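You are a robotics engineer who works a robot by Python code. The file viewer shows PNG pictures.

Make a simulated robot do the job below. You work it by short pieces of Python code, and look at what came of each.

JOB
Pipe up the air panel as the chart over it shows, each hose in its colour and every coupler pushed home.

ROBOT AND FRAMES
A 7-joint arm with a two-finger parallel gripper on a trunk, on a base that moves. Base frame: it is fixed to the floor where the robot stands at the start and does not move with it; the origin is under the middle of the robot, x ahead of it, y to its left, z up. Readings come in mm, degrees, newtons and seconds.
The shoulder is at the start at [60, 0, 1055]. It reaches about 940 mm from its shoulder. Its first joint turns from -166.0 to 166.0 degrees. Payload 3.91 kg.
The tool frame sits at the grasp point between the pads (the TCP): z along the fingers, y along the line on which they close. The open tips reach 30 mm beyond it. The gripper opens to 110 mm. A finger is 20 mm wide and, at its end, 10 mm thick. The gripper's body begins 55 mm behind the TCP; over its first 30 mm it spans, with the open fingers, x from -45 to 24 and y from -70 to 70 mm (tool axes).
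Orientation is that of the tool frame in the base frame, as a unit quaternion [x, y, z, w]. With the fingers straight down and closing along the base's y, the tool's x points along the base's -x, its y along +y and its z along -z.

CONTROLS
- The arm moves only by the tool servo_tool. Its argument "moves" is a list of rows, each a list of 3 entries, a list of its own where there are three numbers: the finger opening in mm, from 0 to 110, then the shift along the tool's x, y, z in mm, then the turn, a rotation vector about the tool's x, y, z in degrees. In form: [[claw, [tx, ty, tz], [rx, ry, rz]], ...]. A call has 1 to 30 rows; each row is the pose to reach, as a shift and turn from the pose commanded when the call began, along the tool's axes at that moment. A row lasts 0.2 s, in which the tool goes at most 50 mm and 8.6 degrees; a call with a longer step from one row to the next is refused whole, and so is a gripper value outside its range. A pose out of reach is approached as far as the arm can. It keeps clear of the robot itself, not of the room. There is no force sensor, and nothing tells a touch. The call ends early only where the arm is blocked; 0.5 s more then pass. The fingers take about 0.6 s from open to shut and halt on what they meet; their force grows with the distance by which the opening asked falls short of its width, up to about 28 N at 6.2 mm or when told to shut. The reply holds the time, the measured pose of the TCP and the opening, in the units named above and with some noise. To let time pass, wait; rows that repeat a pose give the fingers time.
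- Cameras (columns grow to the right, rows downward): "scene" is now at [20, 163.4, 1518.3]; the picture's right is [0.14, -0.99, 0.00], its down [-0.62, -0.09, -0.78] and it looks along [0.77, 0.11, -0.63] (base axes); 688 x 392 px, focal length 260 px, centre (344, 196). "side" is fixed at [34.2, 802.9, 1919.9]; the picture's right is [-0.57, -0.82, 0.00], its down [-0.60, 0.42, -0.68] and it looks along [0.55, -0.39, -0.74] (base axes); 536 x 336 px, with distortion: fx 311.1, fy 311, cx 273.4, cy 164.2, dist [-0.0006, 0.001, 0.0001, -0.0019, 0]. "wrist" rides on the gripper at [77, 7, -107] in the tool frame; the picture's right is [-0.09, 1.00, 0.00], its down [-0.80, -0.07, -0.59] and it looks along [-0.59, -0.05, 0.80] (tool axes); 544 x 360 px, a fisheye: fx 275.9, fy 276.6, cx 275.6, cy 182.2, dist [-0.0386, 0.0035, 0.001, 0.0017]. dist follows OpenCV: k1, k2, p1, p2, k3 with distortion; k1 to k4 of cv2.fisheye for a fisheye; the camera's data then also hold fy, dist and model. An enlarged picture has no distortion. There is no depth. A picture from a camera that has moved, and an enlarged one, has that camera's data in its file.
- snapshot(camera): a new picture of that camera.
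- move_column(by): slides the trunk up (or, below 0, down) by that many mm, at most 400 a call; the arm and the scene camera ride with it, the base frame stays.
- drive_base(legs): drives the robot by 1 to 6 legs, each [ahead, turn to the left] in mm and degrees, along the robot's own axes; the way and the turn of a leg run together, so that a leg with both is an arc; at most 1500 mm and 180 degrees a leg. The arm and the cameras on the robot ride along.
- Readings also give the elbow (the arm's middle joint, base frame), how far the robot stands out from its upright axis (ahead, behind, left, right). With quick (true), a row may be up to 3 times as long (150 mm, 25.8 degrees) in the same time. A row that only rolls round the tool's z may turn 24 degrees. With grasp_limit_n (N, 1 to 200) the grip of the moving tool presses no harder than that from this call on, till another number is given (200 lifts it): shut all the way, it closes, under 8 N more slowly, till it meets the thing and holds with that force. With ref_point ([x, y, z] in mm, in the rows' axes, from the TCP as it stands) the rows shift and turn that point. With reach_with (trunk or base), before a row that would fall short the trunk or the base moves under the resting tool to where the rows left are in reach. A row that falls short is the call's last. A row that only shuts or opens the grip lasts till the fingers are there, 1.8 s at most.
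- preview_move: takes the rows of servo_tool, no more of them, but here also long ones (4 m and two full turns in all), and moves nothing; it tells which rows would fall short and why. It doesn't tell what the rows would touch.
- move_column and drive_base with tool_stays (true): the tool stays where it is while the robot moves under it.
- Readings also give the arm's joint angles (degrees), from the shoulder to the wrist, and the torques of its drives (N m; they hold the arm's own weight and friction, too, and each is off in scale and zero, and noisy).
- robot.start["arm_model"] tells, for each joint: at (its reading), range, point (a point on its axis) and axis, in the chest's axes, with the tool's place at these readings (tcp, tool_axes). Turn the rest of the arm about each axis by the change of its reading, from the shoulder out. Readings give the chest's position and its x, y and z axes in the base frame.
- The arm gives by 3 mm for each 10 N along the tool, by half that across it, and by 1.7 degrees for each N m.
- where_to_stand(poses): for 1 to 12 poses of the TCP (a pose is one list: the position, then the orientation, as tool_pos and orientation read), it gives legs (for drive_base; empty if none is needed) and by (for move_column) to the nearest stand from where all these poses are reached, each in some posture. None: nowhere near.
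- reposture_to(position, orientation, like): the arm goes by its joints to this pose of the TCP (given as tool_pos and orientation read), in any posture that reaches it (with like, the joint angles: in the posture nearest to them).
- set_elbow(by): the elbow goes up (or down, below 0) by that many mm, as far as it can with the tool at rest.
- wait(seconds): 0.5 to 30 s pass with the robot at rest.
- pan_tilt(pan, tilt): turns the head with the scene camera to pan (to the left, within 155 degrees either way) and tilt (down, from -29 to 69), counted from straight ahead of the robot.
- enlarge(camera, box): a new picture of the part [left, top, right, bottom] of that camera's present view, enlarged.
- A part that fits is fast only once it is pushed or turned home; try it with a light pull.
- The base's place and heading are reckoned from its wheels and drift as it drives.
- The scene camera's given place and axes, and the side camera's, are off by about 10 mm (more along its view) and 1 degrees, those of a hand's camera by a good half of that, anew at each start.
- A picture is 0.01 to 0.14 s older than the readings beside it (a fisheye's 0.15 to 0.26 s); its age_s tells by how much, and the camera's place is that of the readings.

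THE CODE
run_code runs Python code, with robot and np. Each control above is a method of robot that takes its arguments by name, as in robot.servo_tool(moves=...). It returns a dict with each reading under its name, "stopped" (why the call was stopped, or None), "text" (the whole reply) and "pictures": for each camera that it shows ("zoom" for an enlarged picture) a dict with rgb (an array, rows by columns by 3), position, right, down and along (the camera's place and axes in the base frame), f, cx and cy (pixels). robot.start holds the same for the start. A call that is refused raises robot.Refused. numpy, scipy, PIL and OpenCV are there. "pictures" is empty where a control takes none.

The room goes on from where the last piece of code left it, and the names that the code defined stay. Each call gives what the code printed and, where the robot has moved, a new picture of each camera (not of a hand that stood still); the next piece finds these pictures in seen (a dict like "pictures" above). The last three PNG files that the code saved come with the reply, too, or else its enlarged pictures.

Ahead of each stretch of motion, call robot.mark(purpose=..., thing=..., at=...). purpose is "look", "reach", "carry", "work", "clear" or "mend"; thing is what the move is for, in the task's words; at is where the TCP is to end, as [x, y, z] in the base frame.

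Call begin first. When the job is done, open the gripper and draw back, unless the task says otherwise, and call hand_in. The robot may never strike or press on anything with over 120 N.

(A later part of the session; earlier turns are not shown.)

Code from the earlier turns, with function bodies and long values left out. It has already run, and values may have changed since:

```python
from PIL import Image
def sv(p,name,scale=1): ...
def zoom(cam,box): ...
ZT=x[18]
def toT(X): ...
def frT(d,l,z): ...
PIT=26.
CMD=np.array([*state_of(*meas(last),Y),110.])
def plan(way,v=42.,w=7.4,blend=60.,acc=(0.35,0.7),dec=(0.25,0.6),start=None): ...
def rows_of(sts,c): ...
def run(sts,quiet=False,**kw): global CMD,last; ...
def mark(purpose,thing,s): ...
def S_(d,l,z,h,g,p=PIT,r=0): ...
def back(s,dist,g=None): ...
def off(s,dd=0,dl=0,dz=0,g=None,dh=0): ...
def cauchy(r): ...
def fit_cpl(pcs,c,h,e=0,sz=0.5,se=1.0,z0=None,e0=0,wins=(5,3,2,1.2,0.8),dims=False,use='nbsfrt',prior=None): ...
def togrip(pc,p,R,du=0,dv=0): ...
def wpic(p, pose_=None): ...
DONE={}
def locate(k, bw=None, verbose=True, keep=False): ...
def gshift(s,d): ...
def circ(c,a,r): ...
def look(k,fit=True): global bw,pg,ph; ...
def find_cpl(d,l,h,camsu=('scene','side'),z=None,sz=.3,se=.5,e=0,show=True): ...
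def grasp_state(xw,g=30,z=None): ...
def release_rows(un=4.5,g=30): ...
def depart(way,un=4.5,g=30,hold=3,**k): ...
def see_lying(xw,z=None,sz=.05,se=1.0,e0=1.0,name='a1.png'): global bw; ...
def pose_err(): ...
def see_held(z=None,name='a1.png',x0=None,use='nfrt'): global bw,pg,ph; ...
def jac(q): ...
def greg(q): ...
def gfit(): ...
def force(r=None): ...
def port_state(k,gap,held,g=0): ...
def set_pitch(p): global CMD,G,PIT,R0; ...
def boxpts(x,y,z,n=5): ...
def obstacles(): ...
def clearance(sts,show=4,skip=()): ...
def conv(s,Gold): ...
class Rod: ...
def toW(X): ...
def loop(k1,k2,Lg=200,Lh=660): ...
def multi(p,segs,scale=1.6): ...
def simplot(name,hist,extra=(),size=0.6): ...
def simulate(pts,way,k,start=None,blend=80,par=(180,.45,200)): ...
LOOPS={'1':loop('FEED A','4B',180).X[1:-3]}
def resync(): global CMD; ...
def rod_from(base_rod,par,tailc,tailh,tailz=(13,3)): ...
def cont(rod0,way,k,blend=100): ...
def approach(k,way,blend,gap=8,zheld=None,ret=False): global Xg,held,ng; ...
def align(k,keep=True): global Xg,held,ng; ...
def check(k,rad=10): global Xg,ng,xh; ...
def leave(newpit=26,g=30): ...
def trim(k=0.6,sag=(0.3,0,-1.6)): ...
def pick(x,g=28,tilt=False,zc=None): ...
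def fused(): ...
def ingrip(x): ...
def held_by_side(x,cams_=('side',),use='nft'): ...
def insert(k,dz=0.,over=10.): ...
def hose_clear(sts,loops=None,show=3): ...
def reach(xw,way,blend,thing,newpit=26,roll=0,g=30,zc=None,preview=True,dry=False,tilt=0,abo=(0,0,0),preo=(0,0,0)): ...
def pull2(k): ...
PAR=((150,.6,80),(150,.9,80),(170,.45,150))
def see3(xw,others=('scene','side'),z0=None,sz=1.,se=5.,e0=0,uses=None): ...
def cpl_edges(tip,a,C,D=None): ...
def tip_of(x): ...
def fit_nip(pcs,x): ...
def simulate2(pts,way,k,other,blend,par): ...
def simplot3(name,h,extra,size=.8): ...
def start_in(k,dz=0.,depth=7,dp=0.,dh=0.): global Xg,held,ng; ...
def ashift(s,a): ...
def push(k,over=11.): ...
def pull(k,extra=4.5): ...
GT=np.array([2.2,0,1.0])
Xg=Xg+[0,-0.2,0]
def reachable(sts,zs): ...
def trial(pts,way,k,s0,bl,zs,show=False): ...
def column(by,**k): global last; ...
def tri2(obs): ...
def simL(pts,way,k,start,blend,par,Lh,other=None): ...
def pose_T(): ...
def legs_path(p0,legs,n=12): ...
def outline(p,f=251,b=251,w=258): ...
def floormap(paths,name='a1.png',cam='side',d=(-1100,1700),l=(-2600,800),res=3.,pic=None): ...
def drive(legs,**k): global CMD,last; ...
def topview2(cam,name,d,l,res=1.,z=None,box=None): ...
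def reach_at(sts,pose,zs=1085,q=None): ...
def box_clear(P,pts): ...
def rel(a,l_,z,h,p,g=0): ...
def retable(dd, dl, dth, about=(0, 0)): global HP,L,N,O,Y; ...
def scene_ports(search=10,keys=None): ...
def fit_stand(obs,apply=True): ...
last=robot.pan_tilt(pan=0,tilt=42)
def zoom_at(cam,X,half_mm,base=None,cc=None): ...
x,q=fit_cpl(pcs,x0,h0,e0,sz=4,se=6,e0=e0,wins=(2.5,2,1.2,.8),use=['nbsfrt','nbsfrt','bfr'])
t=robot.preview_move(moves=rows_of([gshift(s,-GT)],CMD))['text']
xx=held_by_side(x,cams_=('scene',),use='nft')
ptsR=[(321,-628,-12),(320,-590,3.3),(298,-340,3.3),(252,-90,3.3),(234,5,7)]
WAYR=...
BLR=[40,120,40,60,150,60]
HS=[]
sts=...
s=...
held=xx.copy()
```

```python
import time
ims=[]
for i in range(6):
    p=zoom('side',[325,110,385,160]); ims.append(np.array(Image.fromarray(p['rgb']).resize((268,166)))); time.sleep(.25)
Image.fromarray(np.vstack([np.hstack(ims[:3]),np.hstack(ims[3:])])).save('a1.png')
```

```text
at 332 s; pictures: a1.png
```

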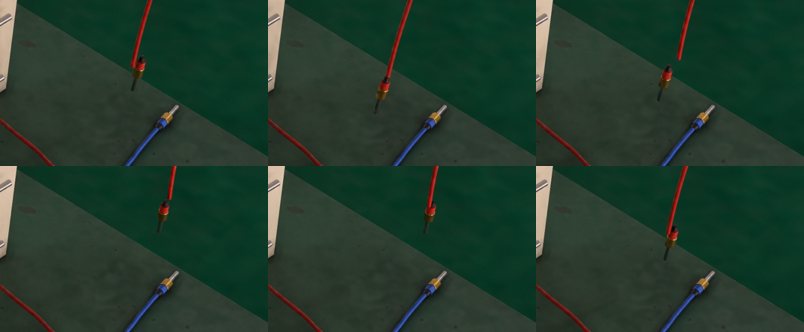

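```python
way=[S_(205,-505,1578,-35,0,68),S_(290,-200,1230,-3,0,45),S_(345,42,985,0,0,28)]; bl=[60,150,60]
pre=port_state('1B',8,held); sts=plan(way+[off(pre,-25,0,4),pre],blend=bl+[20]); hose_clear(sts)
t=robot.preview_move(moves=rows_of(list(sts[::2]),CMD))['text']; print(t[:200],len(sts))
if 'every row' in t: approach('1B',way,bl)
```

```text
hoses [((21.8, 25), ('finger', '5')), ((24.1, 28), ('body', '5')), ((28.7, 28), ('finger', '2'))]
every row is in reach 29
clear [((24.2, 27), ('finger', 'cplP')), ((27.9, 27), ('finger', 'cpl2B')), ((30.9, 27), ('finger', 'cpl2A'))] of 28
t 343.0 stop None at [389.08  51.44 869.46] hpr [-0.55 26.37 -0.1 ] err [ 2.75 -1.14 -0.55] [-0.27  0.37 -0.1 ] w 13.7 q [-7.4, 49.6, 30.9, 95.9, -73.4, 35.3, 86.4]
t 343.5 stop None at [388.6   51.77 869.96] hpr [-0.55 26.37 -0.1 ] err [ 2.26 -0.81 -0.05] [-0.27  0.37 -0.1 ] w 13.7 q [-7.4, 49.5, 30.9, 96.0, -73.4, 35.3, 86.4]
held [ 0.74 -0.02  1.77 -0.23  0.56] 0.97 tip [36.04 -0.16  2.12]
ports [] corr [0. 0. 0. 0. 0. 0.] port in grip [43.5  1.9  0.8] axis h,e [ 0.24 -0.33]
port - tip [ 7.46  2.06 -1.32] perr [ 2.2  -1.36 -0.27]
at 344 s; pictures: scene, wrist, side, a1.png
```

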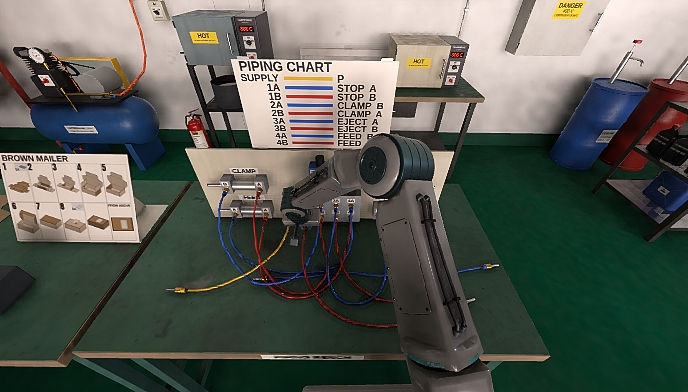

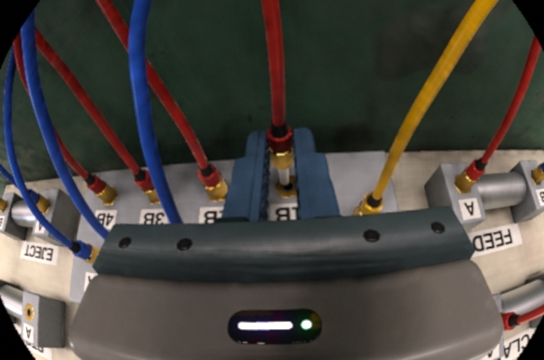

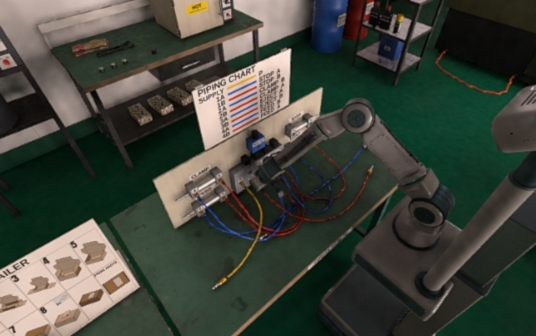

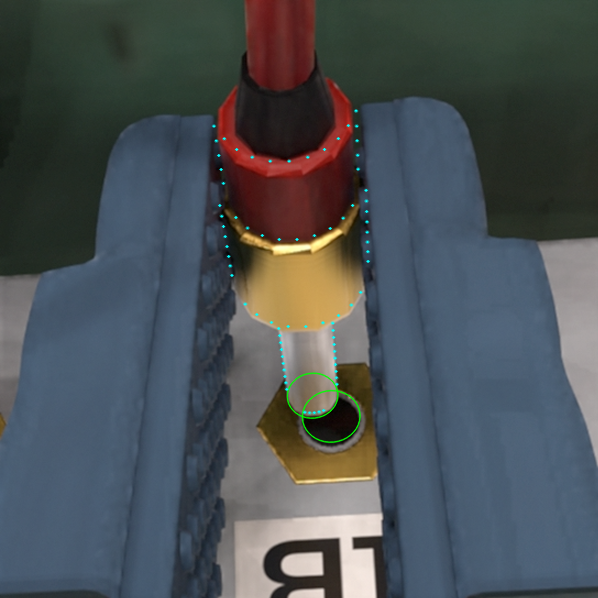

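```python
Xg=Xg+[0.4,0,0.7]
gap=insert('1B',over=11)
if -3.5<gap<1.5: pull2('1B')
```

```text
t 346.0 stop None at [425.79  54.21 870.41] hpr [-0.74 25.17 -0.38] err [-8.21 -0.19  1.01] [-0.45 -0.83 -0.38] w 13.7 q [-6.3, 54.4, 32.8, 86.2, -67.8, 39.2, 76.2]
held [2.58 0.16 1.77 0.37 1.57] 0.93 tip [37.87  0.39  2.74]
ports [] corr [0. 0. 0. 0. 0. 0.] port in grip [ 6.46 -0.2   0.49] axis h,e [0.45 0.8 ]
perr [-8.51 -1.53  0.99] F [-23.86  -8.01   2.62]
port x - collar front -2.1249183005284262
t 347.1 stop None at [425.19  53.84 869.87] hpr [-0.42 26.38 -0.01] err [ 4.69 -0.63  0.47] [-0.13  0.38 -0.01] w 13.7 q [-6.8, 53.2, 31.7, 88.2, -69.7, 37.1, 78.8]
held [ 1.23  0.11  1.77 -0.34  1.75] 0.93 tip [36.51 -0.1   2.85]
ports [] corr [0. 0. 0. 0. 0. 0.] port in grip [ 6.71 -0.91  0.93] axis h,e [ 0.12 -0.4 ]
perr [ 4.77 -0.92  0.41] F [ 7.22  0.92 -1.07]
moved out 0.2488363841848127
at 347 s; pictures: scene, wrist, side, a1.png
```

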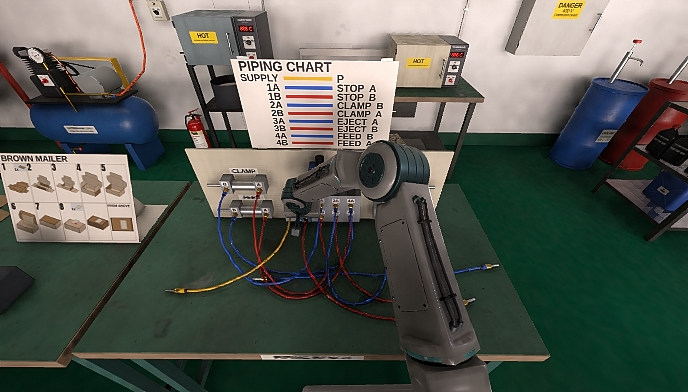

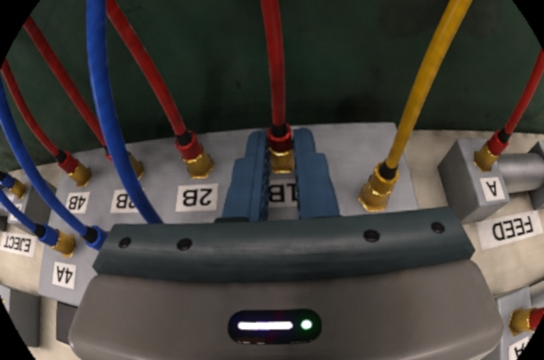

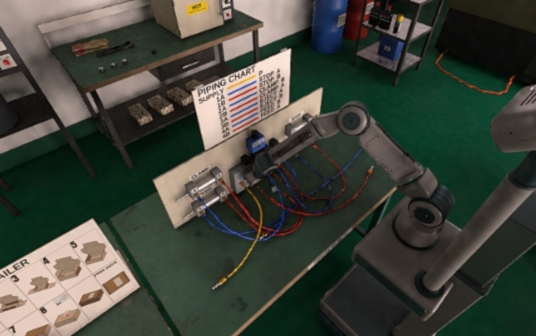

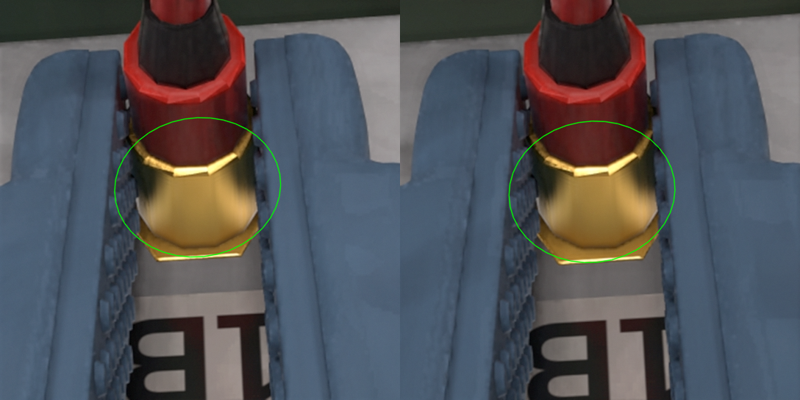

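```python
DONE['1B']=1
topview2('side','a2.png',(-30,470),(-700,300),res=0.8,z=ZT+6)
```

```text
at 347 s; pictures: a2.png
```

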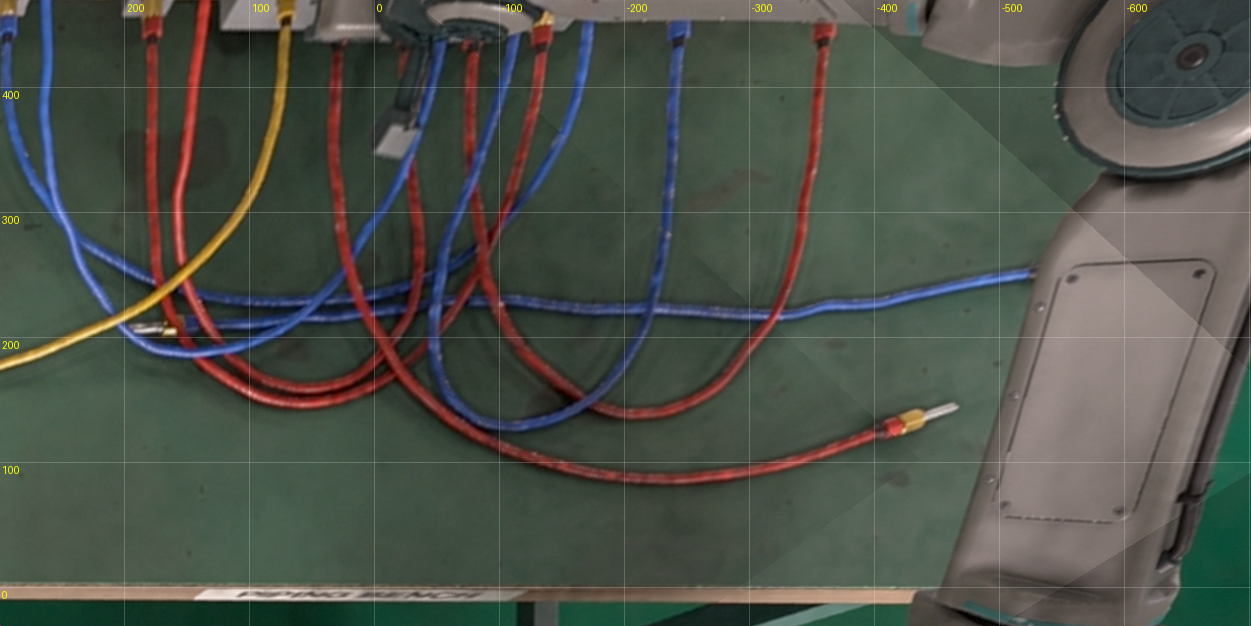

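```python
xw=find_cpl(134,-432,-72,camsu=('side',))
tg=grasp_state(xw,30)
way=[back(CMD,45,30),S_(300,-130,1040,-25,30),back(tg,110),back(tg,42),tg]
sts=plan(way,blend=[25,150,50,20]); hose_clear(sts); clearance(sts[3:],3)
for zs in (1085,1000,940): print(zs,reach_at(sts[::3].tolist()+[tg],pose_T(),zs=zs,q=np.array(last['joint angles'])) if False else reach_at(list(sts[::3])+[tg],pose_T(),zs=zs,q=np.array(last['joint angles']))[-3:].tolist())
print(robot.preview_move(moves=rows_of(list(sts),CMD))['text'][:300])
```

```text
coupler [ 131.6  -425.24  825.66] h -71.7 e 0.2 q 0.85
hoses [((1.1, 2), ('finger', '5')), ((25.9, 0), ('body', '5')), ((28.3, 3), ('finger', '6'))]
clear [((29.4, 0), ('finger', 'cpl2A')), ((35.5, 0), ('finger', 'cpl3A')), ((56.5, 0), ('finger', 'manifold'))] of 16
1085 [[15.0, 19.0, -0.0, 145.0, -89.0, 22.0, 143.0, 0.0], [21.0, 34.0, 0.0, 141.0, -119.0, 23.0, 170.0, 0.0], [21.0, 34.0, 0.0, 141.0, -119.0, 23.0, 170.0, 0.0]]
1000 [[15.0, 5.0, -0.0, 142.0, -52.0, 28.0, 103.0, 0.0], [21.0, 18.0, -0.0, 142.0, -80.0, 21.0, 128.0, 0.0], [21.0, 18.0, -0.0, 142.0, -80.0, 21.0, 128.0, 0.0]]
940 [[15.0, -3.0, -0.0, 138.0, -38.0, 37.0, 86.0, 0.0], [21.0, 8.0, -0.0, 140.0, -54.0, 25.0, 100.0, 0.0], [21.0, 8.0, -0.0, 140.0, -54.0, 25.0, 100.0, 0.0]]
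every row is in reach
at 347 s; pictures: scene, wrist, side, a1.png
```

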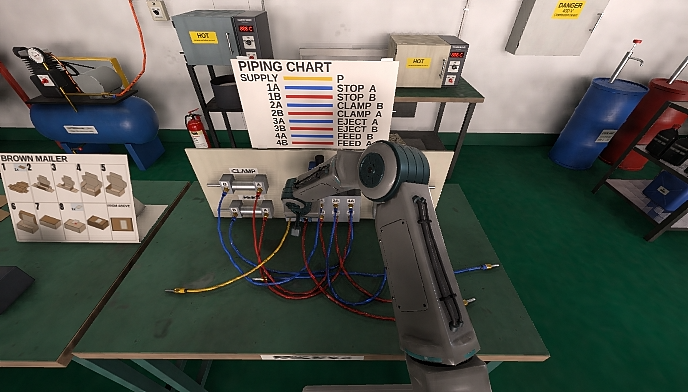

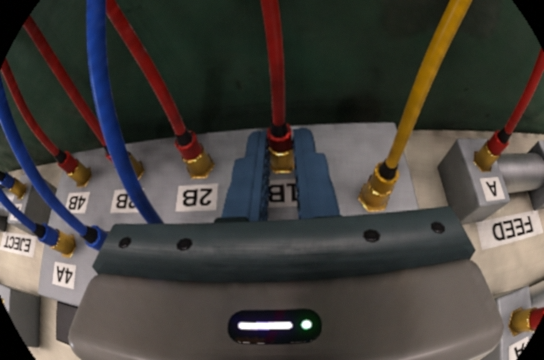

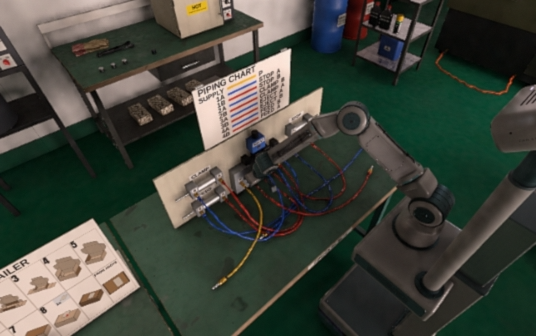

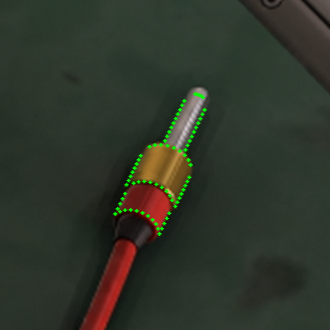

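```python
r=reach(xw,lambda a:[back(a,60),S_(290,-170,1040,-28,30)],[40,150],'free end of the red hose for STOP B')
if r: x,x2=see3(xw,others=(),se=2); print(last['joint angles'])
```

```text
clear [((43.0, 0), ('finger', 'cpl2A')), ((57.2, 0), ('finger', 'manifold')), ((59.0, 0), ('finger', 'coils')), ((60.9, 0), ('bulge', 'supply'))] of 17
hoses [((21.7, 0), ('finger', '5')), ((24.5, 0), ('body', '5')), ((24.7, 0), ('finger', '2'))]
every row is in reach
t 352.0 stop None at [ 126.05 -405.27  864.92] hpr [-71.66  25.88  -0.08] err [0.93 0.41 1.17] [ 0.01 -0.12 -0.08] w 30.3 q [27.3, 26.1, 10.8, 143.9, -102.2, 26.2, 153.9]
trim [ 1.09  0.79  2.47 -0.02  0.04 -0.07]
wrist [ 131.87 -425.35  827.  ] -72.6 3.5 0.92
[27.3, 26.1, 10.8, 143.9, -102.2, 26.2, 153.9]
at 352 s; pictures: scene, wrist, side, a1.png
```

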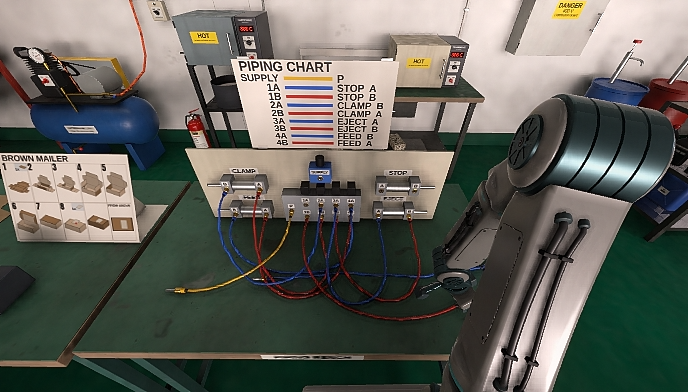

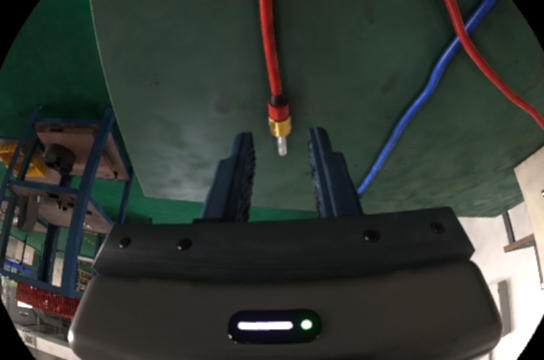

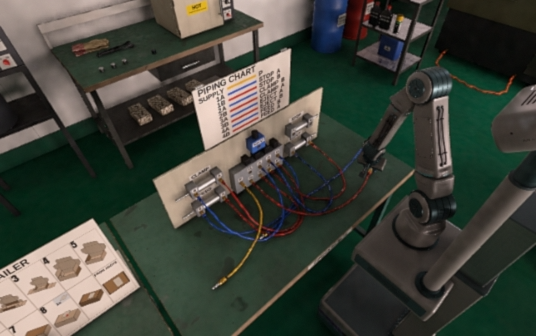

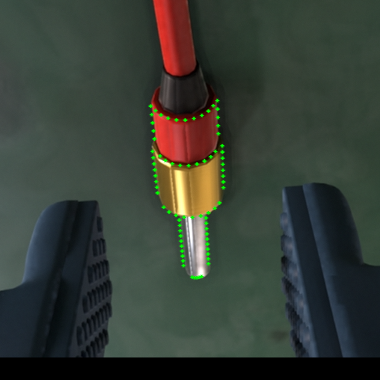

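```python
print(pose_err())
t=robot.preview_move(moves=rows_of([grasp_state(x,26)],CMD))['text']; print(t[:200])
if 'every row' in t:
    r=pick(x,g=26,zc=826.4); held=see_held(z=min(ingrip(x)[2],1.6)); print(ingrip(x))
    pts=[(122,-396,7),(95,-310,3.3),(87,-230,3.3),(115,-90,3.3),(190,-5,12),(290,42,35),(395,52,51)]
    WAY=[S_(142,-425,895,-66,0,25),S_(290,-350,1020,-12,0,26)]; BL=[40,100]
    HS=[]
    for par in PAR:
        h,sts=simL(pts,WAY,'STOP B',CMD,BL+[20],par,660,other='1B'); HS.append(h); print('min d',min(X[:,0].min() for X in h))
    hose_clear(sts); clearance(sts[:-2],3); print(reach_at(sts[::2],pose_T(),q=np.array(last['joint angles'])))
    simplot('a2.png',HS,extra=list(LOOPS.values()))
```

```text
[0.95 0.47 0.37]
every row is in reach
t 354.1 stop None at [ 131.14 -422.59  825.49] hpr [-72.86  26.12   0.24] err [0.41 0.87 0.79] [-0.22  0.12  0.24] w 13.3 q [30.8, 34.3, 11.5, 141.4, -114.1, 29.0, 164.3]
held [ 2.24 -0.25  1.   -1.42  2.8 ] 0.92 tip [37.49 -1.13  2.72]
[2.65 0.42 1.  ]
16 tail (array([418.,  53.,  51.]), 0)
min d 84.93213029737217
16 tail (array([418.,  53.,  51.]), 0)
min d 84.9209199599997
16 tail (array([418.,  53.,  51.]), 0)
min d 85.3500662413803
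hoses [((86.5, 0), ('body', '4')), ((88.6, 0), ('cam', '4')), ((106.1, 14), ('finger', '4'))]
clear [((40.2, 13), ('finger', 'blkSTOP B')), ((45.1, 13), ('finger', 'barrelSTOP B')), ((58.2, 13), ('finger', 'rodSTOP B'))] of 14
[[  21.   31.    0.  141. -114.   22.  164.    0.]
 [  21.   20.    0.  140.  -90.   17.  129.    0.]
 [  19.   16.    0.  137.  -69.   13.   96.    0.]
 [  18.   13.    0.  133.  -39.   12.   54.    0.]
 [  17.   13.    0.  126.   -9.   15.   13.    0.]
 [  15.   17.    0.  118.    9.   20.  -14.    0.]
 [  13.   24.    0.  109.   13.   22.  -22.    0.]
 [  12.   28.   -0.  103.   11.   24.  -20.    0.]]
at 354 s; pictures: scene, wrist, side, a1.png, a2.png
```

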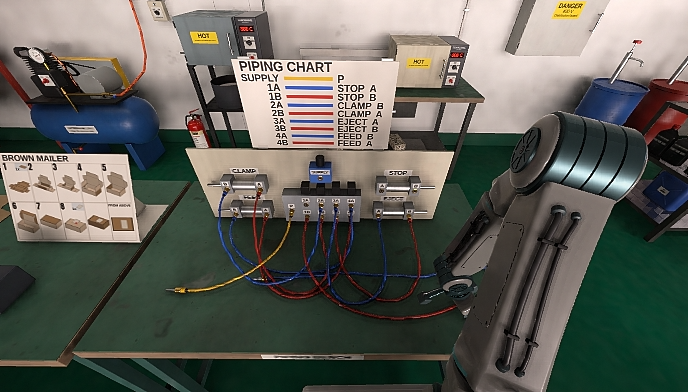

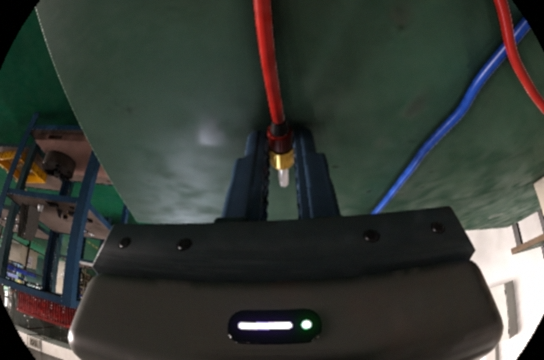

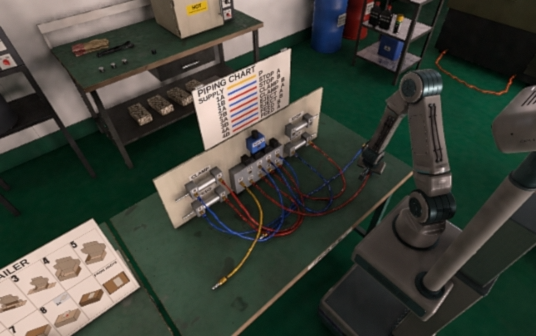

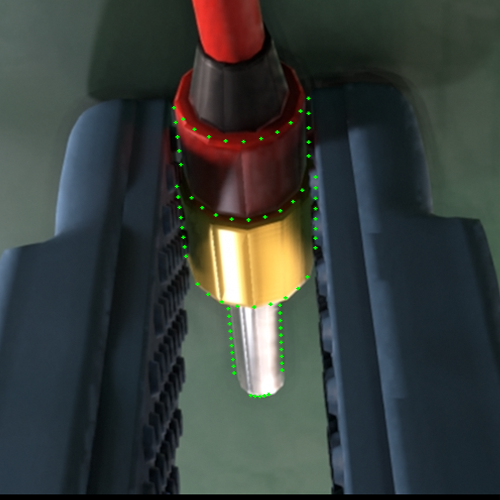

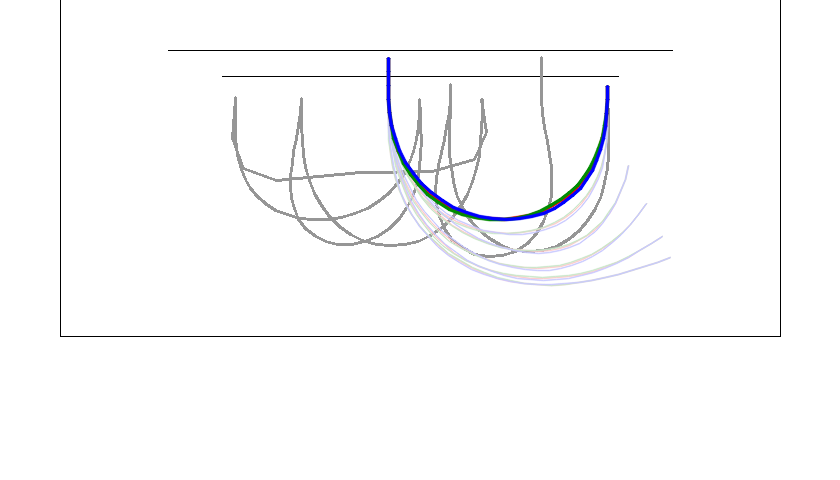

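```python
for WAY in ([S_(142,-425,895,-66,0,25),S_(290,-350,1020,-12,0,26)],[S_(140,-420,900,-66,0,25),S_(190,-360,1120,-40,0,26),S_(335,-320,1080,-5,0,26)]):
    BL=[40,90,50][:len(WAY)]
    h,sts=simL(pts,WAY,'STOP B',CMD,BL+[20],PAR[0],660,other='1B')
    for X,s in zip(h,sts):
        print(toT(s[:3]).round(0),[tuple(X[np.argmin(np.abs(X[2:-4,1]-l_))+2][[0,2]].round(0).astype(int).tolist()) for l_ in (0,-50,-110,-210)])
```

```text
16 tail (array([418.,  53.,  51.]), 0)
[ 133. -424.  838.] [(184, 6), (136, 3), (104, 3), (85, 4)]
[ 138. -424.  865.] [(183, 6), (135, 3), (104, 3), (89, 9)]
[ 152. -419.  899.] [(203, 9), (137, 3), (107, 5), (92, 21)]
[ 171. -410.  919.] [(204, 9), (138, 3), (109, 7), (96, 29)]
[ 190. -401.  935.] [(204, 8), (153, 3), (119, 6), (101, 36)]
[ 208. -391.  951.] [(205, 8), (156, 3), (123, 8), (107, 44)]
[ 227. -382.  967.] [(207, 7), (159, 3), (127, 10), (114, 52)]
[ 247. -372.  982.] [(227, 10), (177, 3), (133, 12), (121, 47)]
[ 267. -361.  996.] [(229, 10), (181, 3), (148, 9), (131, 53)]
[ 290. -350. 1007.] [(231, 9), (185, 3), (155, 10), (143, 59)]
[ 318. -335. 1011.] [(250, 13), (188, 3), (161, 11), (154, 48)]
[ 353. -317. 1001.] [(250, 14), (189, 3), (171, 5), (168, 43)]
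[ 375. -313.  996.] [(232, 10), (203, 4), (176, 5), (181, 42)]
[ 385. -313.  994.] [(250, 14), (204, 4), (179, 5), (187, 42)]
[ 405. -313.  994.] [(251, 14), (207, 4), (186, 5), (202, 43)]
[ 424. -313.  994.] [(252, 14), (212, 4), (194, 6), (208, 32)]
18 tail (array([418.,  53.,  51.]), 0)
[ 132. -423.  839.] [(184, 6), (136, 3), (104, 3), (84, 4)]
[ 136. -421.  868.] [(183, 6), (136, 3), (104, 3), (88, 13)]
[ 142. -416.  908.] [(184, 6), (136, 3), (105, 6), (89, 25)]
[ 151. -407.  948.] [(205, 8), (154, 3), (117, 8), (92, 43)]
[ 160. -396.  987.] [(226, 10), (159, 3), (123, 14), (96, 64)]
[ 169. -386. 1026.] [(231, 8), (181, 3), (141, 15), (102, 87)]
[ 181. -374. 1065.] [(254, 12), (205, 5), (163, 18), (111, 112)]
[ 202. -361. 1093.] [(272, 22), (205, 17), (165, 34), (121, 118)]
[ 228. -351. 1103.] [(272, 23), (207, 20), (169, 39), (131, 125)]
[ 256. -342. 1102.] [(273, 21), (225, 15), (175, 35), (144, 122)]
[ 286. -333. 1093.] [(275, 18), (228, 9), (192, 19), (159, 96)]
[ 317. -325. 1080.] [(276, 15), (232, 3), (199, 10), (174, 84)]
[ 343. -318. 1051.] [(275, 17), (231, 4), (199, 5), (177, 50)]
[ 356. -314. 1012.] [(275, 20), (231, 6), (198, 3), (172, 30)]
[ 375. -313.  996.] [(274, 20), (230, 7), (197, 3), (177, 25)]
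[ 385. -313.  994.] [(274, 20), (229, 7), (197, 3), (182, 26)]
[ 405. -313.  994.] [(273, 20), (228, 7), (197, 3), (193, 29)]
[ 424. -313.  994.] [(256, 14), (227, 6), (200, 3), (206, 31)]
at 354 s; pictures: none, as the robot has not moved
```

```python
WAY=[S_(138,-420,900,-68,0,25),S_(165,-345,1215,-45,0,28),S_(335,-320,1120,-5,0,26)]; BL=[40,90,60]
h,sts=simL(pts,WAY,'STOP B',CMD,BL+[20],PAR[0],660,other='1B')
for X,s in zip(h[4:14],sts[4:14]):
    print(toT(s[:3]).round(0),[tuple(X[np.argmin(np.abs(X[2:-4,1]-l_))+2][[0,2]].round(0).astype(int).tolist()) for l_ in (0,-50,-110,-210)])
t=robot.preview_move(moves=rows_of(list(sts),CMD))['text']; print(t[:200],len(sts))
if 'every row' in t:
    mark('carry','red hose to port STOP B',port_state('STOP B',8,held)); approach('STOP B',WAY,BL)
```

```text
22 tail (array([418.,  53.,  51.]), 0)
[ 145. -400.  985.] [(207, 6), (158, 3), (121, 13), (93, 62)]
[ 149. -391. 1024.] [(230, 8), (180, 3), (139, 15), (98, 85)]
[ 152. -381. 1063.] [(254, 12), (203, 6), (149, 26), (104, 111)]
[ 155. -372. 1102.] [(252, 23), (202, 25), (160, 44), (105, 146)]
[ 159. -362. 1141.] [(270, 37), (202, 46), (162, 72), (108, 181)]
[ 174. -351. 1176.] [(270, 47), (220, 58), (167, 97), (113, 230)]
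[ 199. -342. 1186.] [(271, 48), (221, 61), (171, 102), (126, 219)]
[ 227. -336. 1179.] [(272, 44), (223, 55), (174, 94), (137, 212)]
[ 257. -331. 1164.] [(273, 38), (225, 45), (179, 80), (150, 178)]
[ 287. -327. 1147.] [(274, 32), (228, 34), (194, 55), (164, 143)]
every row is in reach 22
clear [((41.0, 18), ('finger', 'blkSTOP B')), ((45.9, 18), ('finger', 'barrelSTOP B')), ((59.0, 18), ('finger', 'rodSTOP B'))] of 19
t 358.9 stop None at [ 384.11 -311.48  989.22] hpr [-0.33 26.23 -0.14] err [ 0.1   0.21 -2.84] [-0.04  0.23 -0.14] w 13.3 q [20.0, 25.9, 10.1, 107.9, 0.8, 20.7, -11.7]
held [ 2.47 -0.16  1.   -0.88  3.72] 0.98 tip [37.69 -0.7   3.29]
ports ['STOP A'] corr [-0.71 -0.49  0.42  0.02 -0.03 -0.01] port in grip [47.18  0.14  4.24] axis h,e [ 0.06 -0.28]
port - tip [9.49 0.84 0.95] perr [-1.11 -0.24 -2.05]
at 359 s; pictures: scene, wrist, side, a1.png
```

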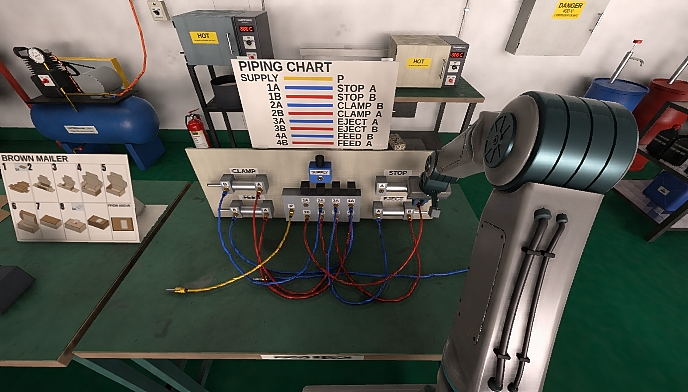

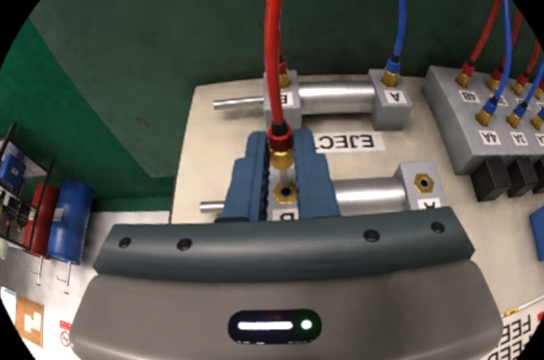

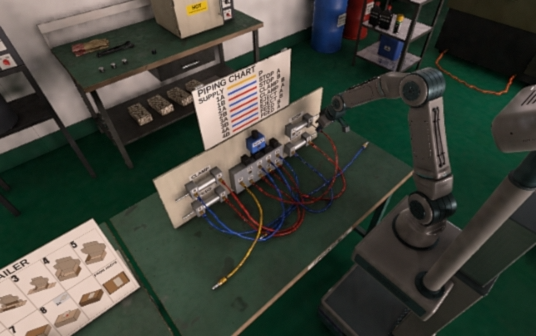

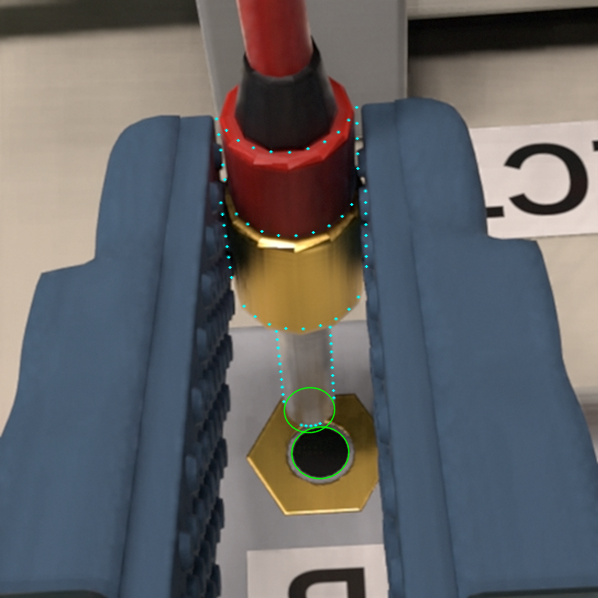

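```python
def insert2(k,dz=0.,over=11.,dp=0.):
    mark('work','push the coupler into '+k,port_state(k,-30,held)); tp=tip_of(held); d=Xg-tp; rem=Xg[0]-(held[0]+6.5); ss=[]
    for i,a in enumerate((d[0]-6,d[0]-2.5,d[0]+1,d[0]+5,d[0]+11,d[0]+19,rem-2,rem+over*.45,rem+over*.85,rem+over,rem+over,rem+over)):
        s=gshift(CMD,[a,d[1],d[2]+dz]); W=gshift(s,tp)[:3]; s[4]+=dp; s[:3]+=W-gshift(s,tp)[:3]; ss.append(s)
    r=run(ss); check(k); gap=Xg[0]-(xh[0]+6); print('port x - collar front',gap); return gap
gap=insert2('STOP B',dz=0.0,over=11,dp=-2.0)
if -3.5<gap<1.5: pull2('STOP B')
```

```text
t 361.4 stop None at [ 424.5  -312.48  992.35] hpr [-0.33 22.84 -0.05] err [-8.64 -1.37 -1.98] [-0.04 -1.16 -0.05] w 13.3 q [18.4, 32.0, 10.3, 95.5, -3.4, 30.5, -7.2]
held [1.99 0.16 1.   0.9  4.14] 0.94 tip [37.19  0.72  3.55]
ports ['STOP A'] corr [ 0.32 -0.58 -0.3   0.02  0.01 -0.01] port in grip [ 6.35 -0.14  1.29] axis h,e [0.06 3.15]
perr [-8.88 -1.92 -1.11] F [-23.67   2.08   2.8 ]
port x - collar front -1.637553904131698
t 362.5 stop None at [ 423.64 -312.56  992.81] hpr [-0.35 24.48 -0.21] err [ 4.38 -1.52 -1.52] [-0.07  0.48 -0.21] w 13.3 q [18.7, 30.8, 10.4, 97.9, -3.2, 27.4, -7.4]
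held [2.06 0.2  1.   0.57 4.35] 0.94 tip [37.25  0.54  3.68]
ports ['STOP A'] corr [ 0.13 -0.33 -0.14  0.01  0.01 -0.01] port in grip [ 6.31 -0.13  1.25] axis h,e [0.08 1.43]
perr [ 4.8  -1.77 -1.4 ] F [ 8.13 -1.58  0.8 ]
moved out -0.039779558792474745
at 363 s; pictures: scene, wrist, side, a1.png
```

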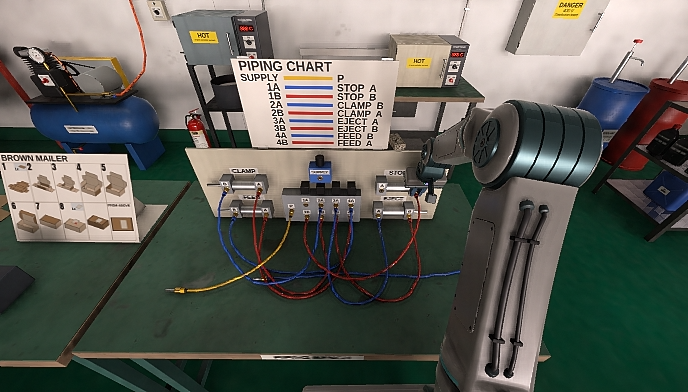

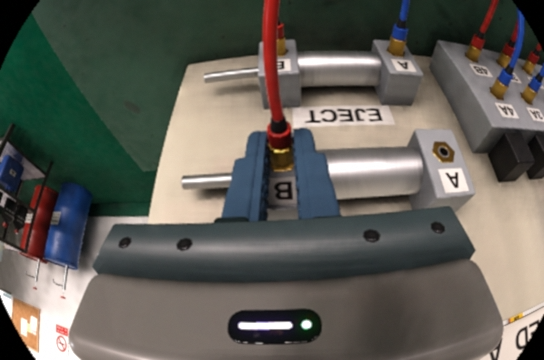

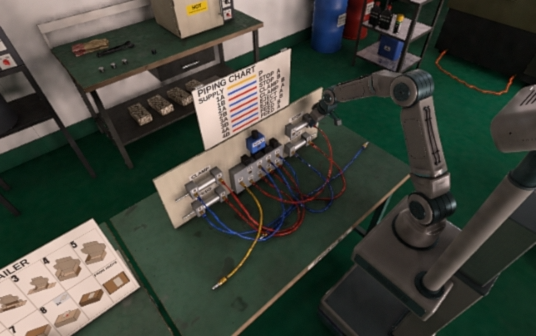

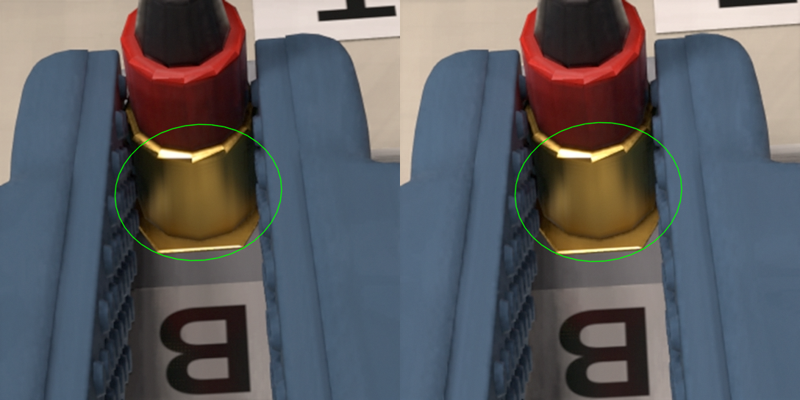

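```python
DONE['STOP B']=1
rod=loop('1B','STOP B',150); LOOPS['7']=rod.X.copy()
topview2('side','a2.png',(-30,470),(-700,500),res=0.9,z=ZT+6)
xw=find_cpl(256,-551,-84,camsu=('side',))
sv(zoom_at('scene',frT(210,100,830),150),'a3.png',1.5)
```

```text
coupler [ 254.57 -548.09  825.66] h -81.2 e 0.5 q 0.86
at 363 s; pictures: a2.png, a1.png, a3.png
```

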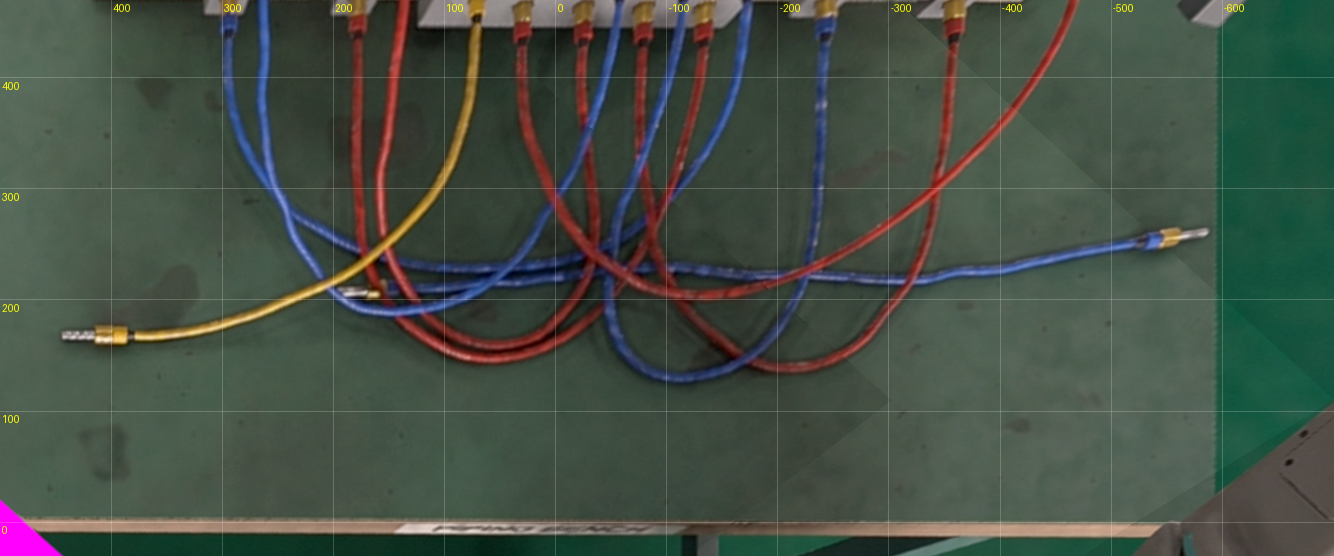

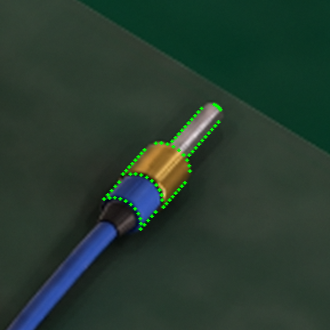

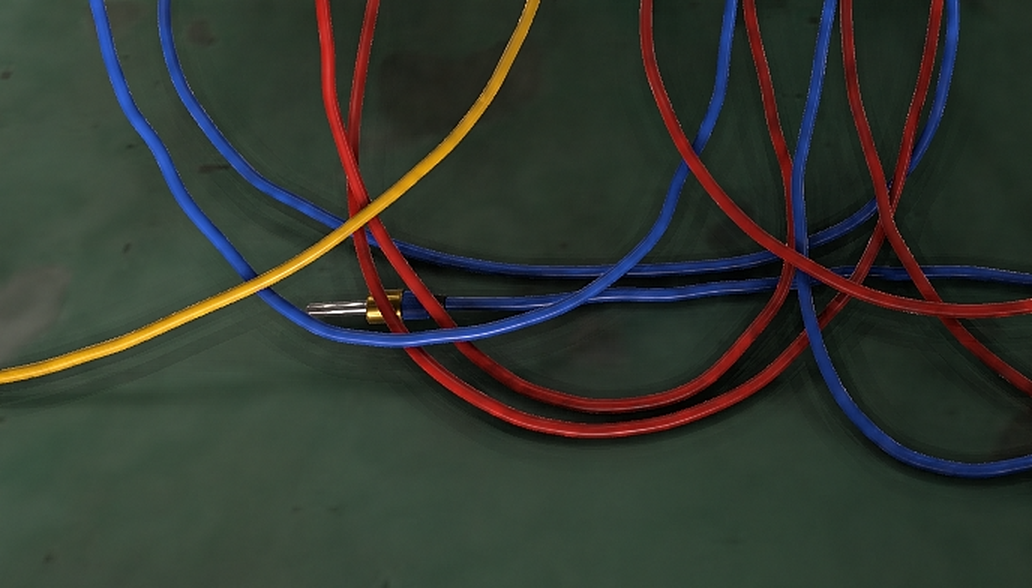

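```python
r=reach(xw,lambda a:[S_(310,-440,1060,-40,30)],[100],'blue hose for 1A - STOP A')
if r: x,x2=see3(xw,others=(),se=2); print(last['joint angles'],pose_err())
```

```text
clear [((48.6, 0), ('finger', 'cplSTOP B')), ((52.2, 0), ('finger', 'blkSTOP B')), ((64.8, 0), ('finger', 'barrelSTOP B')), ((78.1, 0), ('finger', 'rodSTOP B'))] of 14
hoses [((4.4, 0), ('finger', '7')), ((74.1, 14), ('cam', '7')), ((81.8, 0), ('body', '7'))]
every row is in reach
t 366.8 stop None at [ 252.44 -527.82  863.25] hpr [-81.27  26.     0.18] err [ 1.03 -0.1  -0.5 ] [-0.08 -0.    0.18] w 30.3 q [4.0, 42.8, -28.7, 110.9, -10.4, 16.0, 68.1]
trim [ 0.55 -1.84  1.24 -0.12 -0.01  0.06]
wrist [ 253.3  -548.42  827.  ] -81.7 2.6 0.91
[4.0, 42.8, -28.7, 110.9, -10.4, 16.0, 68.1] [ 0.63 -1.1  -0.61]
at 367 s; pictures: scene, wrist, side, a1.png
```

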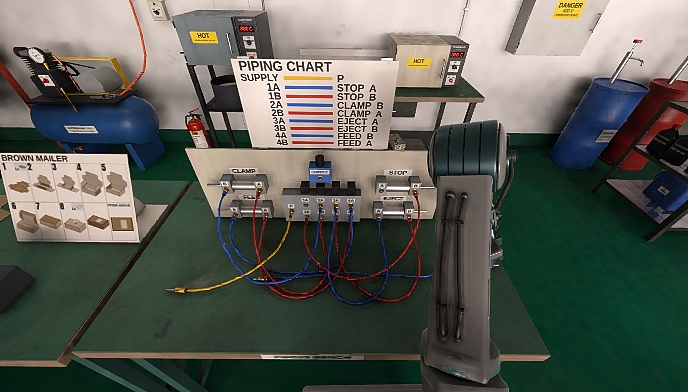

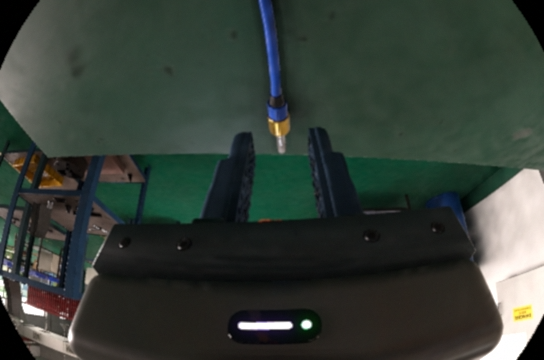

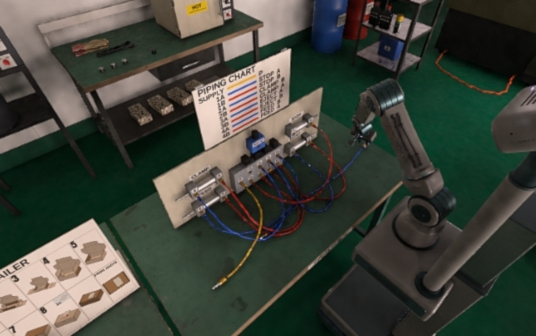

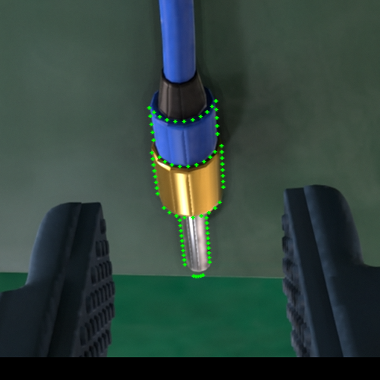

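```python
r=pick(x,g=26); held=see_held(z=min(ingrip(x)[2],1.6)); print(ingrip(x))
ptsB=[(249,-519,7),(217,-320,3.3),(228,-90,3.3),(208,135,7)]
WAYB=[S_(255,-660,865,-85,0,30),S_(250,-850,1060,-88,0,55),S_(240,-780,1400,-80,0,75),S_(225,-560,1595,-50,0,76),S_(290,-220,1270,-3,0,45),S_(345,42,1030,0,0,28)]; BLB=[50,120,120,50,150,60]
HS=[]
for par in PAR:
    h,sts=simL(ptsB,WAYB,'1A',CMD,BLB+[20],par,660); HS.append(h)
print(reach_at(sts[::3],pose_T(),q=np.array(last['joint angles'])))
for X,s in zip(HS[0][::2],sts[::2]): print(toT(s[:3]).round(0),'tail',X[-3].round(0),X[-1].round(0),'z at leg',X[np.argmin(np.abs(X[:,1]+315))][2].round(0))
hose_clear(sts); clearance(sts[:-2],3); print(robot.preview_move(moves=rows_of(list(sts[::2]),CMD))['text'][:300])
```

```text
t 369.0 stop None at [ 251.59 -545.57  825.49] hpr [-81.89  25.8    0.01] err [-1.12  0.11  0.19] [-0.18 -0.2   0.01] w 13.4 q [6.8, 48.1, -27.3, 108.6, -9.3, 12.9, 67.9]
held [ 2.79 -0.06  0.87  0.05  1.17] 1.0 tip [38.09 -0.03  1.6 ]
[2.9  0.69 0.87]
49 tail (array([ 181., -464.,    7.]), -79)
49 tail (array([ 181., -462.,    7.]), -81)
49 tail (array([ 170., -459.,    7.]), -72)
[[ 29.  45.  -0. 107. -62.  24. 110.   0.]
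 [ 37.  45.   0.  96. -56.  28.  97.   0.]
 [ 42.  43.  -0.  87. -64.  33.  96.   0.]
 [ 45.  41.  -0.  79. -70.  37.  93.   0.]
 [ 44.  32.  -0.  78. -72.  39.  89.   0.]
 [ 42.  23.   0.  76. -70.  40.  80.   0.]
 [ 40.  12.   0.  76. -62.  38.  66.   0.]
 [ 36.   2.   0.  75. -42.  38.  43.   0.]
 [ 30.  -7.  -0.  76. -24.  41.  24.   0.]
 [ 21. -14.   0.  92. -17.  39.  18.   0.]
 [ 12. -16.   0. 104. -11.  37.  13.   0.]
 [  0. -12.   0. 111. -11.  34.  15.   0.]
 [-12.  -4.   0. 114. -19.  32.  28.   0.]
 [-23.   9.   0. 111. -27.  31.  45.   0.]
 [-30.  25.  -0. 103. -28.  31.  53.   0.]
 [-29.  38.  -0.  97. -31.  25.  57.   0.]
 [-27.  44.   0.  87. -25.  29.  48.   0.]]
[ 253. -560.  830.] tail [207. 153.   7.] [203. 198.   9.] z at leg 3.0
[ 254. -628.  855.] tail [212.  83.   7.] [209. 128.   9.] z at leg 3.0
[ 254. -699.  905.] tail [216.   4.   7.] [213.  49.   9.] z at leg 3.0
[ 252. -760.  968.] tail [220. -77.   7.] [218. -31.   9.] z at leg 3.0
[ 251. -812. 1038.] tail [ 224. -160.    7.] [ 222. -114.    9.] z at leg 3.0
[ 248. -831. 1123.] tail [ 227. -228.    7.] [ 225. -182.    9.] z at leg 3.0
[ 246. -820. 1208.] tail [ 228. -278.    7.] [ 227. -233.   10.] z at leg 4.0
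[ 243. -802. 1292.] tail [ 229. -322.    7.] [ 228. -276.    3.] z at leg 7.0
[ 240. -773. 1373.] tail [ 228. -370.   12.] [ 228. -325.    3.] z at leg 3.0
[ 236. -726. 1443.] tail [ 226. -389.   23.] [ 228. -348.    3.] z at leg 3.0
[ 232. -665. 1502.] tail [ 223. -403.   35.] [ 226. -370.    3.] z at leg 3.0
[ 228. -602. 1558.] tail [ 211. -462.   46.] [ 213. -448.    3.] z at leg 3.0
[ 232. -525. 1561.] tail [ 184. -496.   47.] [ 186. -503.    3.] z at leg 364.0
[ 244. -461. 1500.] tail [ 179. -470.   32.] [ 186. -504.    3.] z at leg 271.0
[ 256. -397. 1440.] tail [ 180. -461.   16.] [ 186. -504.    3.] z at leg 329.0
[ 268. -334. 1379.] tail [ 181. -460.    7.] [ 187. -505.    3.] z at leg 61.0
[ 281. -270. 1318.] tail [ 181. -461.    7.] [ 187. -506.   10.] z at leg 25.0
[ 293. -208. 1260.] tail [ 181. -461.    7.] [ 187. -506.   10.] z at leg 5.0
[ 306. -145. 1202.] tail [ 181. -462.    7.] [ 187. -507.    9.] z at leg 3.0
[ 319.  -84. 1145.] tail [ 181. -462.    7.] [ 187. -507.    9.] z at leg 3.0
[ 332.  -22. 1089.] tail [ 181. -462.    7.] [ 187. -507.    9.] z at leg 3.0
[ 345.   33. 1027.] tail [ 181. -463.    7.] [ 188. -508.    9.] z at leg 3.0
[360.  51. 946.] tail [ 181. -463.    7.] [ 188. -508.    9.] z at leg 3.0
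[387.  53. 927.] tail [ 181. -464.    7.] [ 188. -509.    9.] z at leg 3.0
[426.  53. 927.] tail [ 181. -464.    7.] [ 190. -509.    9.] z at leg 3.0
hoses [((27.4, 45), ('finger', '5')), ((47.1, 47), ('finger', '7')), ((56.2, 47), ('finger', '2'))]
clear [((28.1, 46), ('finger', 'cpl2A')), ((35.3, 46), ('finger', 'cplP')), ((40.3, 46), ('finger', 'manifold'))] of 47
every row is in reach
at 369 s; pictures: scene, wrist, side, a1.png
```

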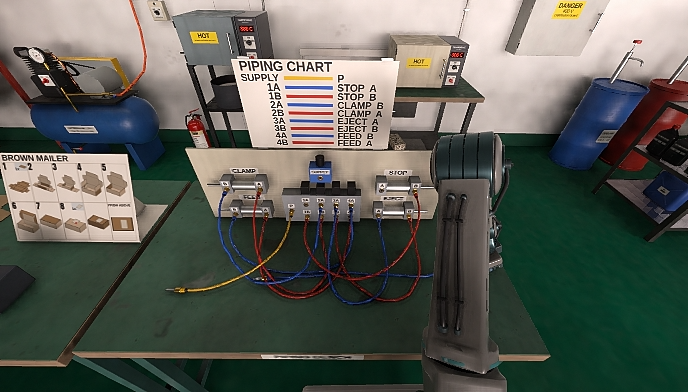

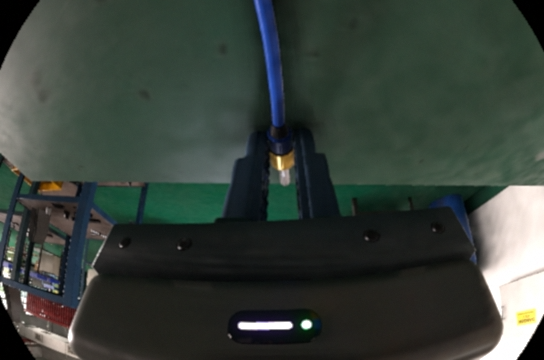

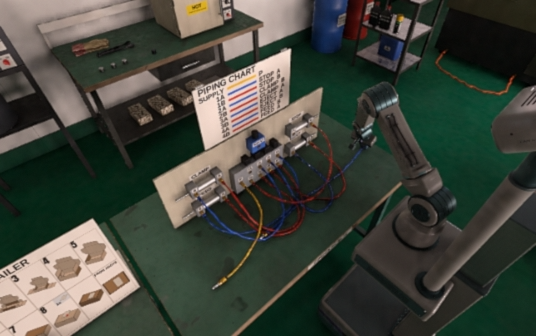

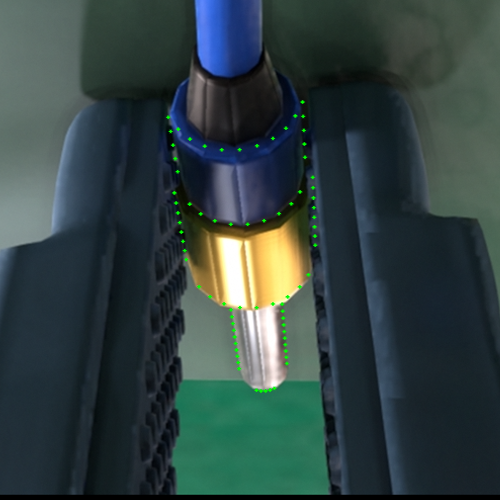

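```python
mark('carry','blue hose to port 1A',port_state('1A',8,held))
r=run(plan([WAYB[0],S_(251,-805,1015,-87,0,50)],blend=[50],v=34)); print(force())
topview2('side','a2.png',(-30,470),(-700,500),res=0.9,z=ZT+6)
```

```text
t 371.7 stop None at [ 251.09 -806.03 1013.21] hpr [-87.12  50.    -0.19] err [ 0.09 -1.03 -1.79] [-0.12 -0.   -0.19] w 13.4 q [18.7, 50.3, -41.2, 82.4, -16.9, 20.1, 64.2]
[ 1.8  -3.24  1.53]
at 372 s; pictures: scene, wrist, side, a2.png
```

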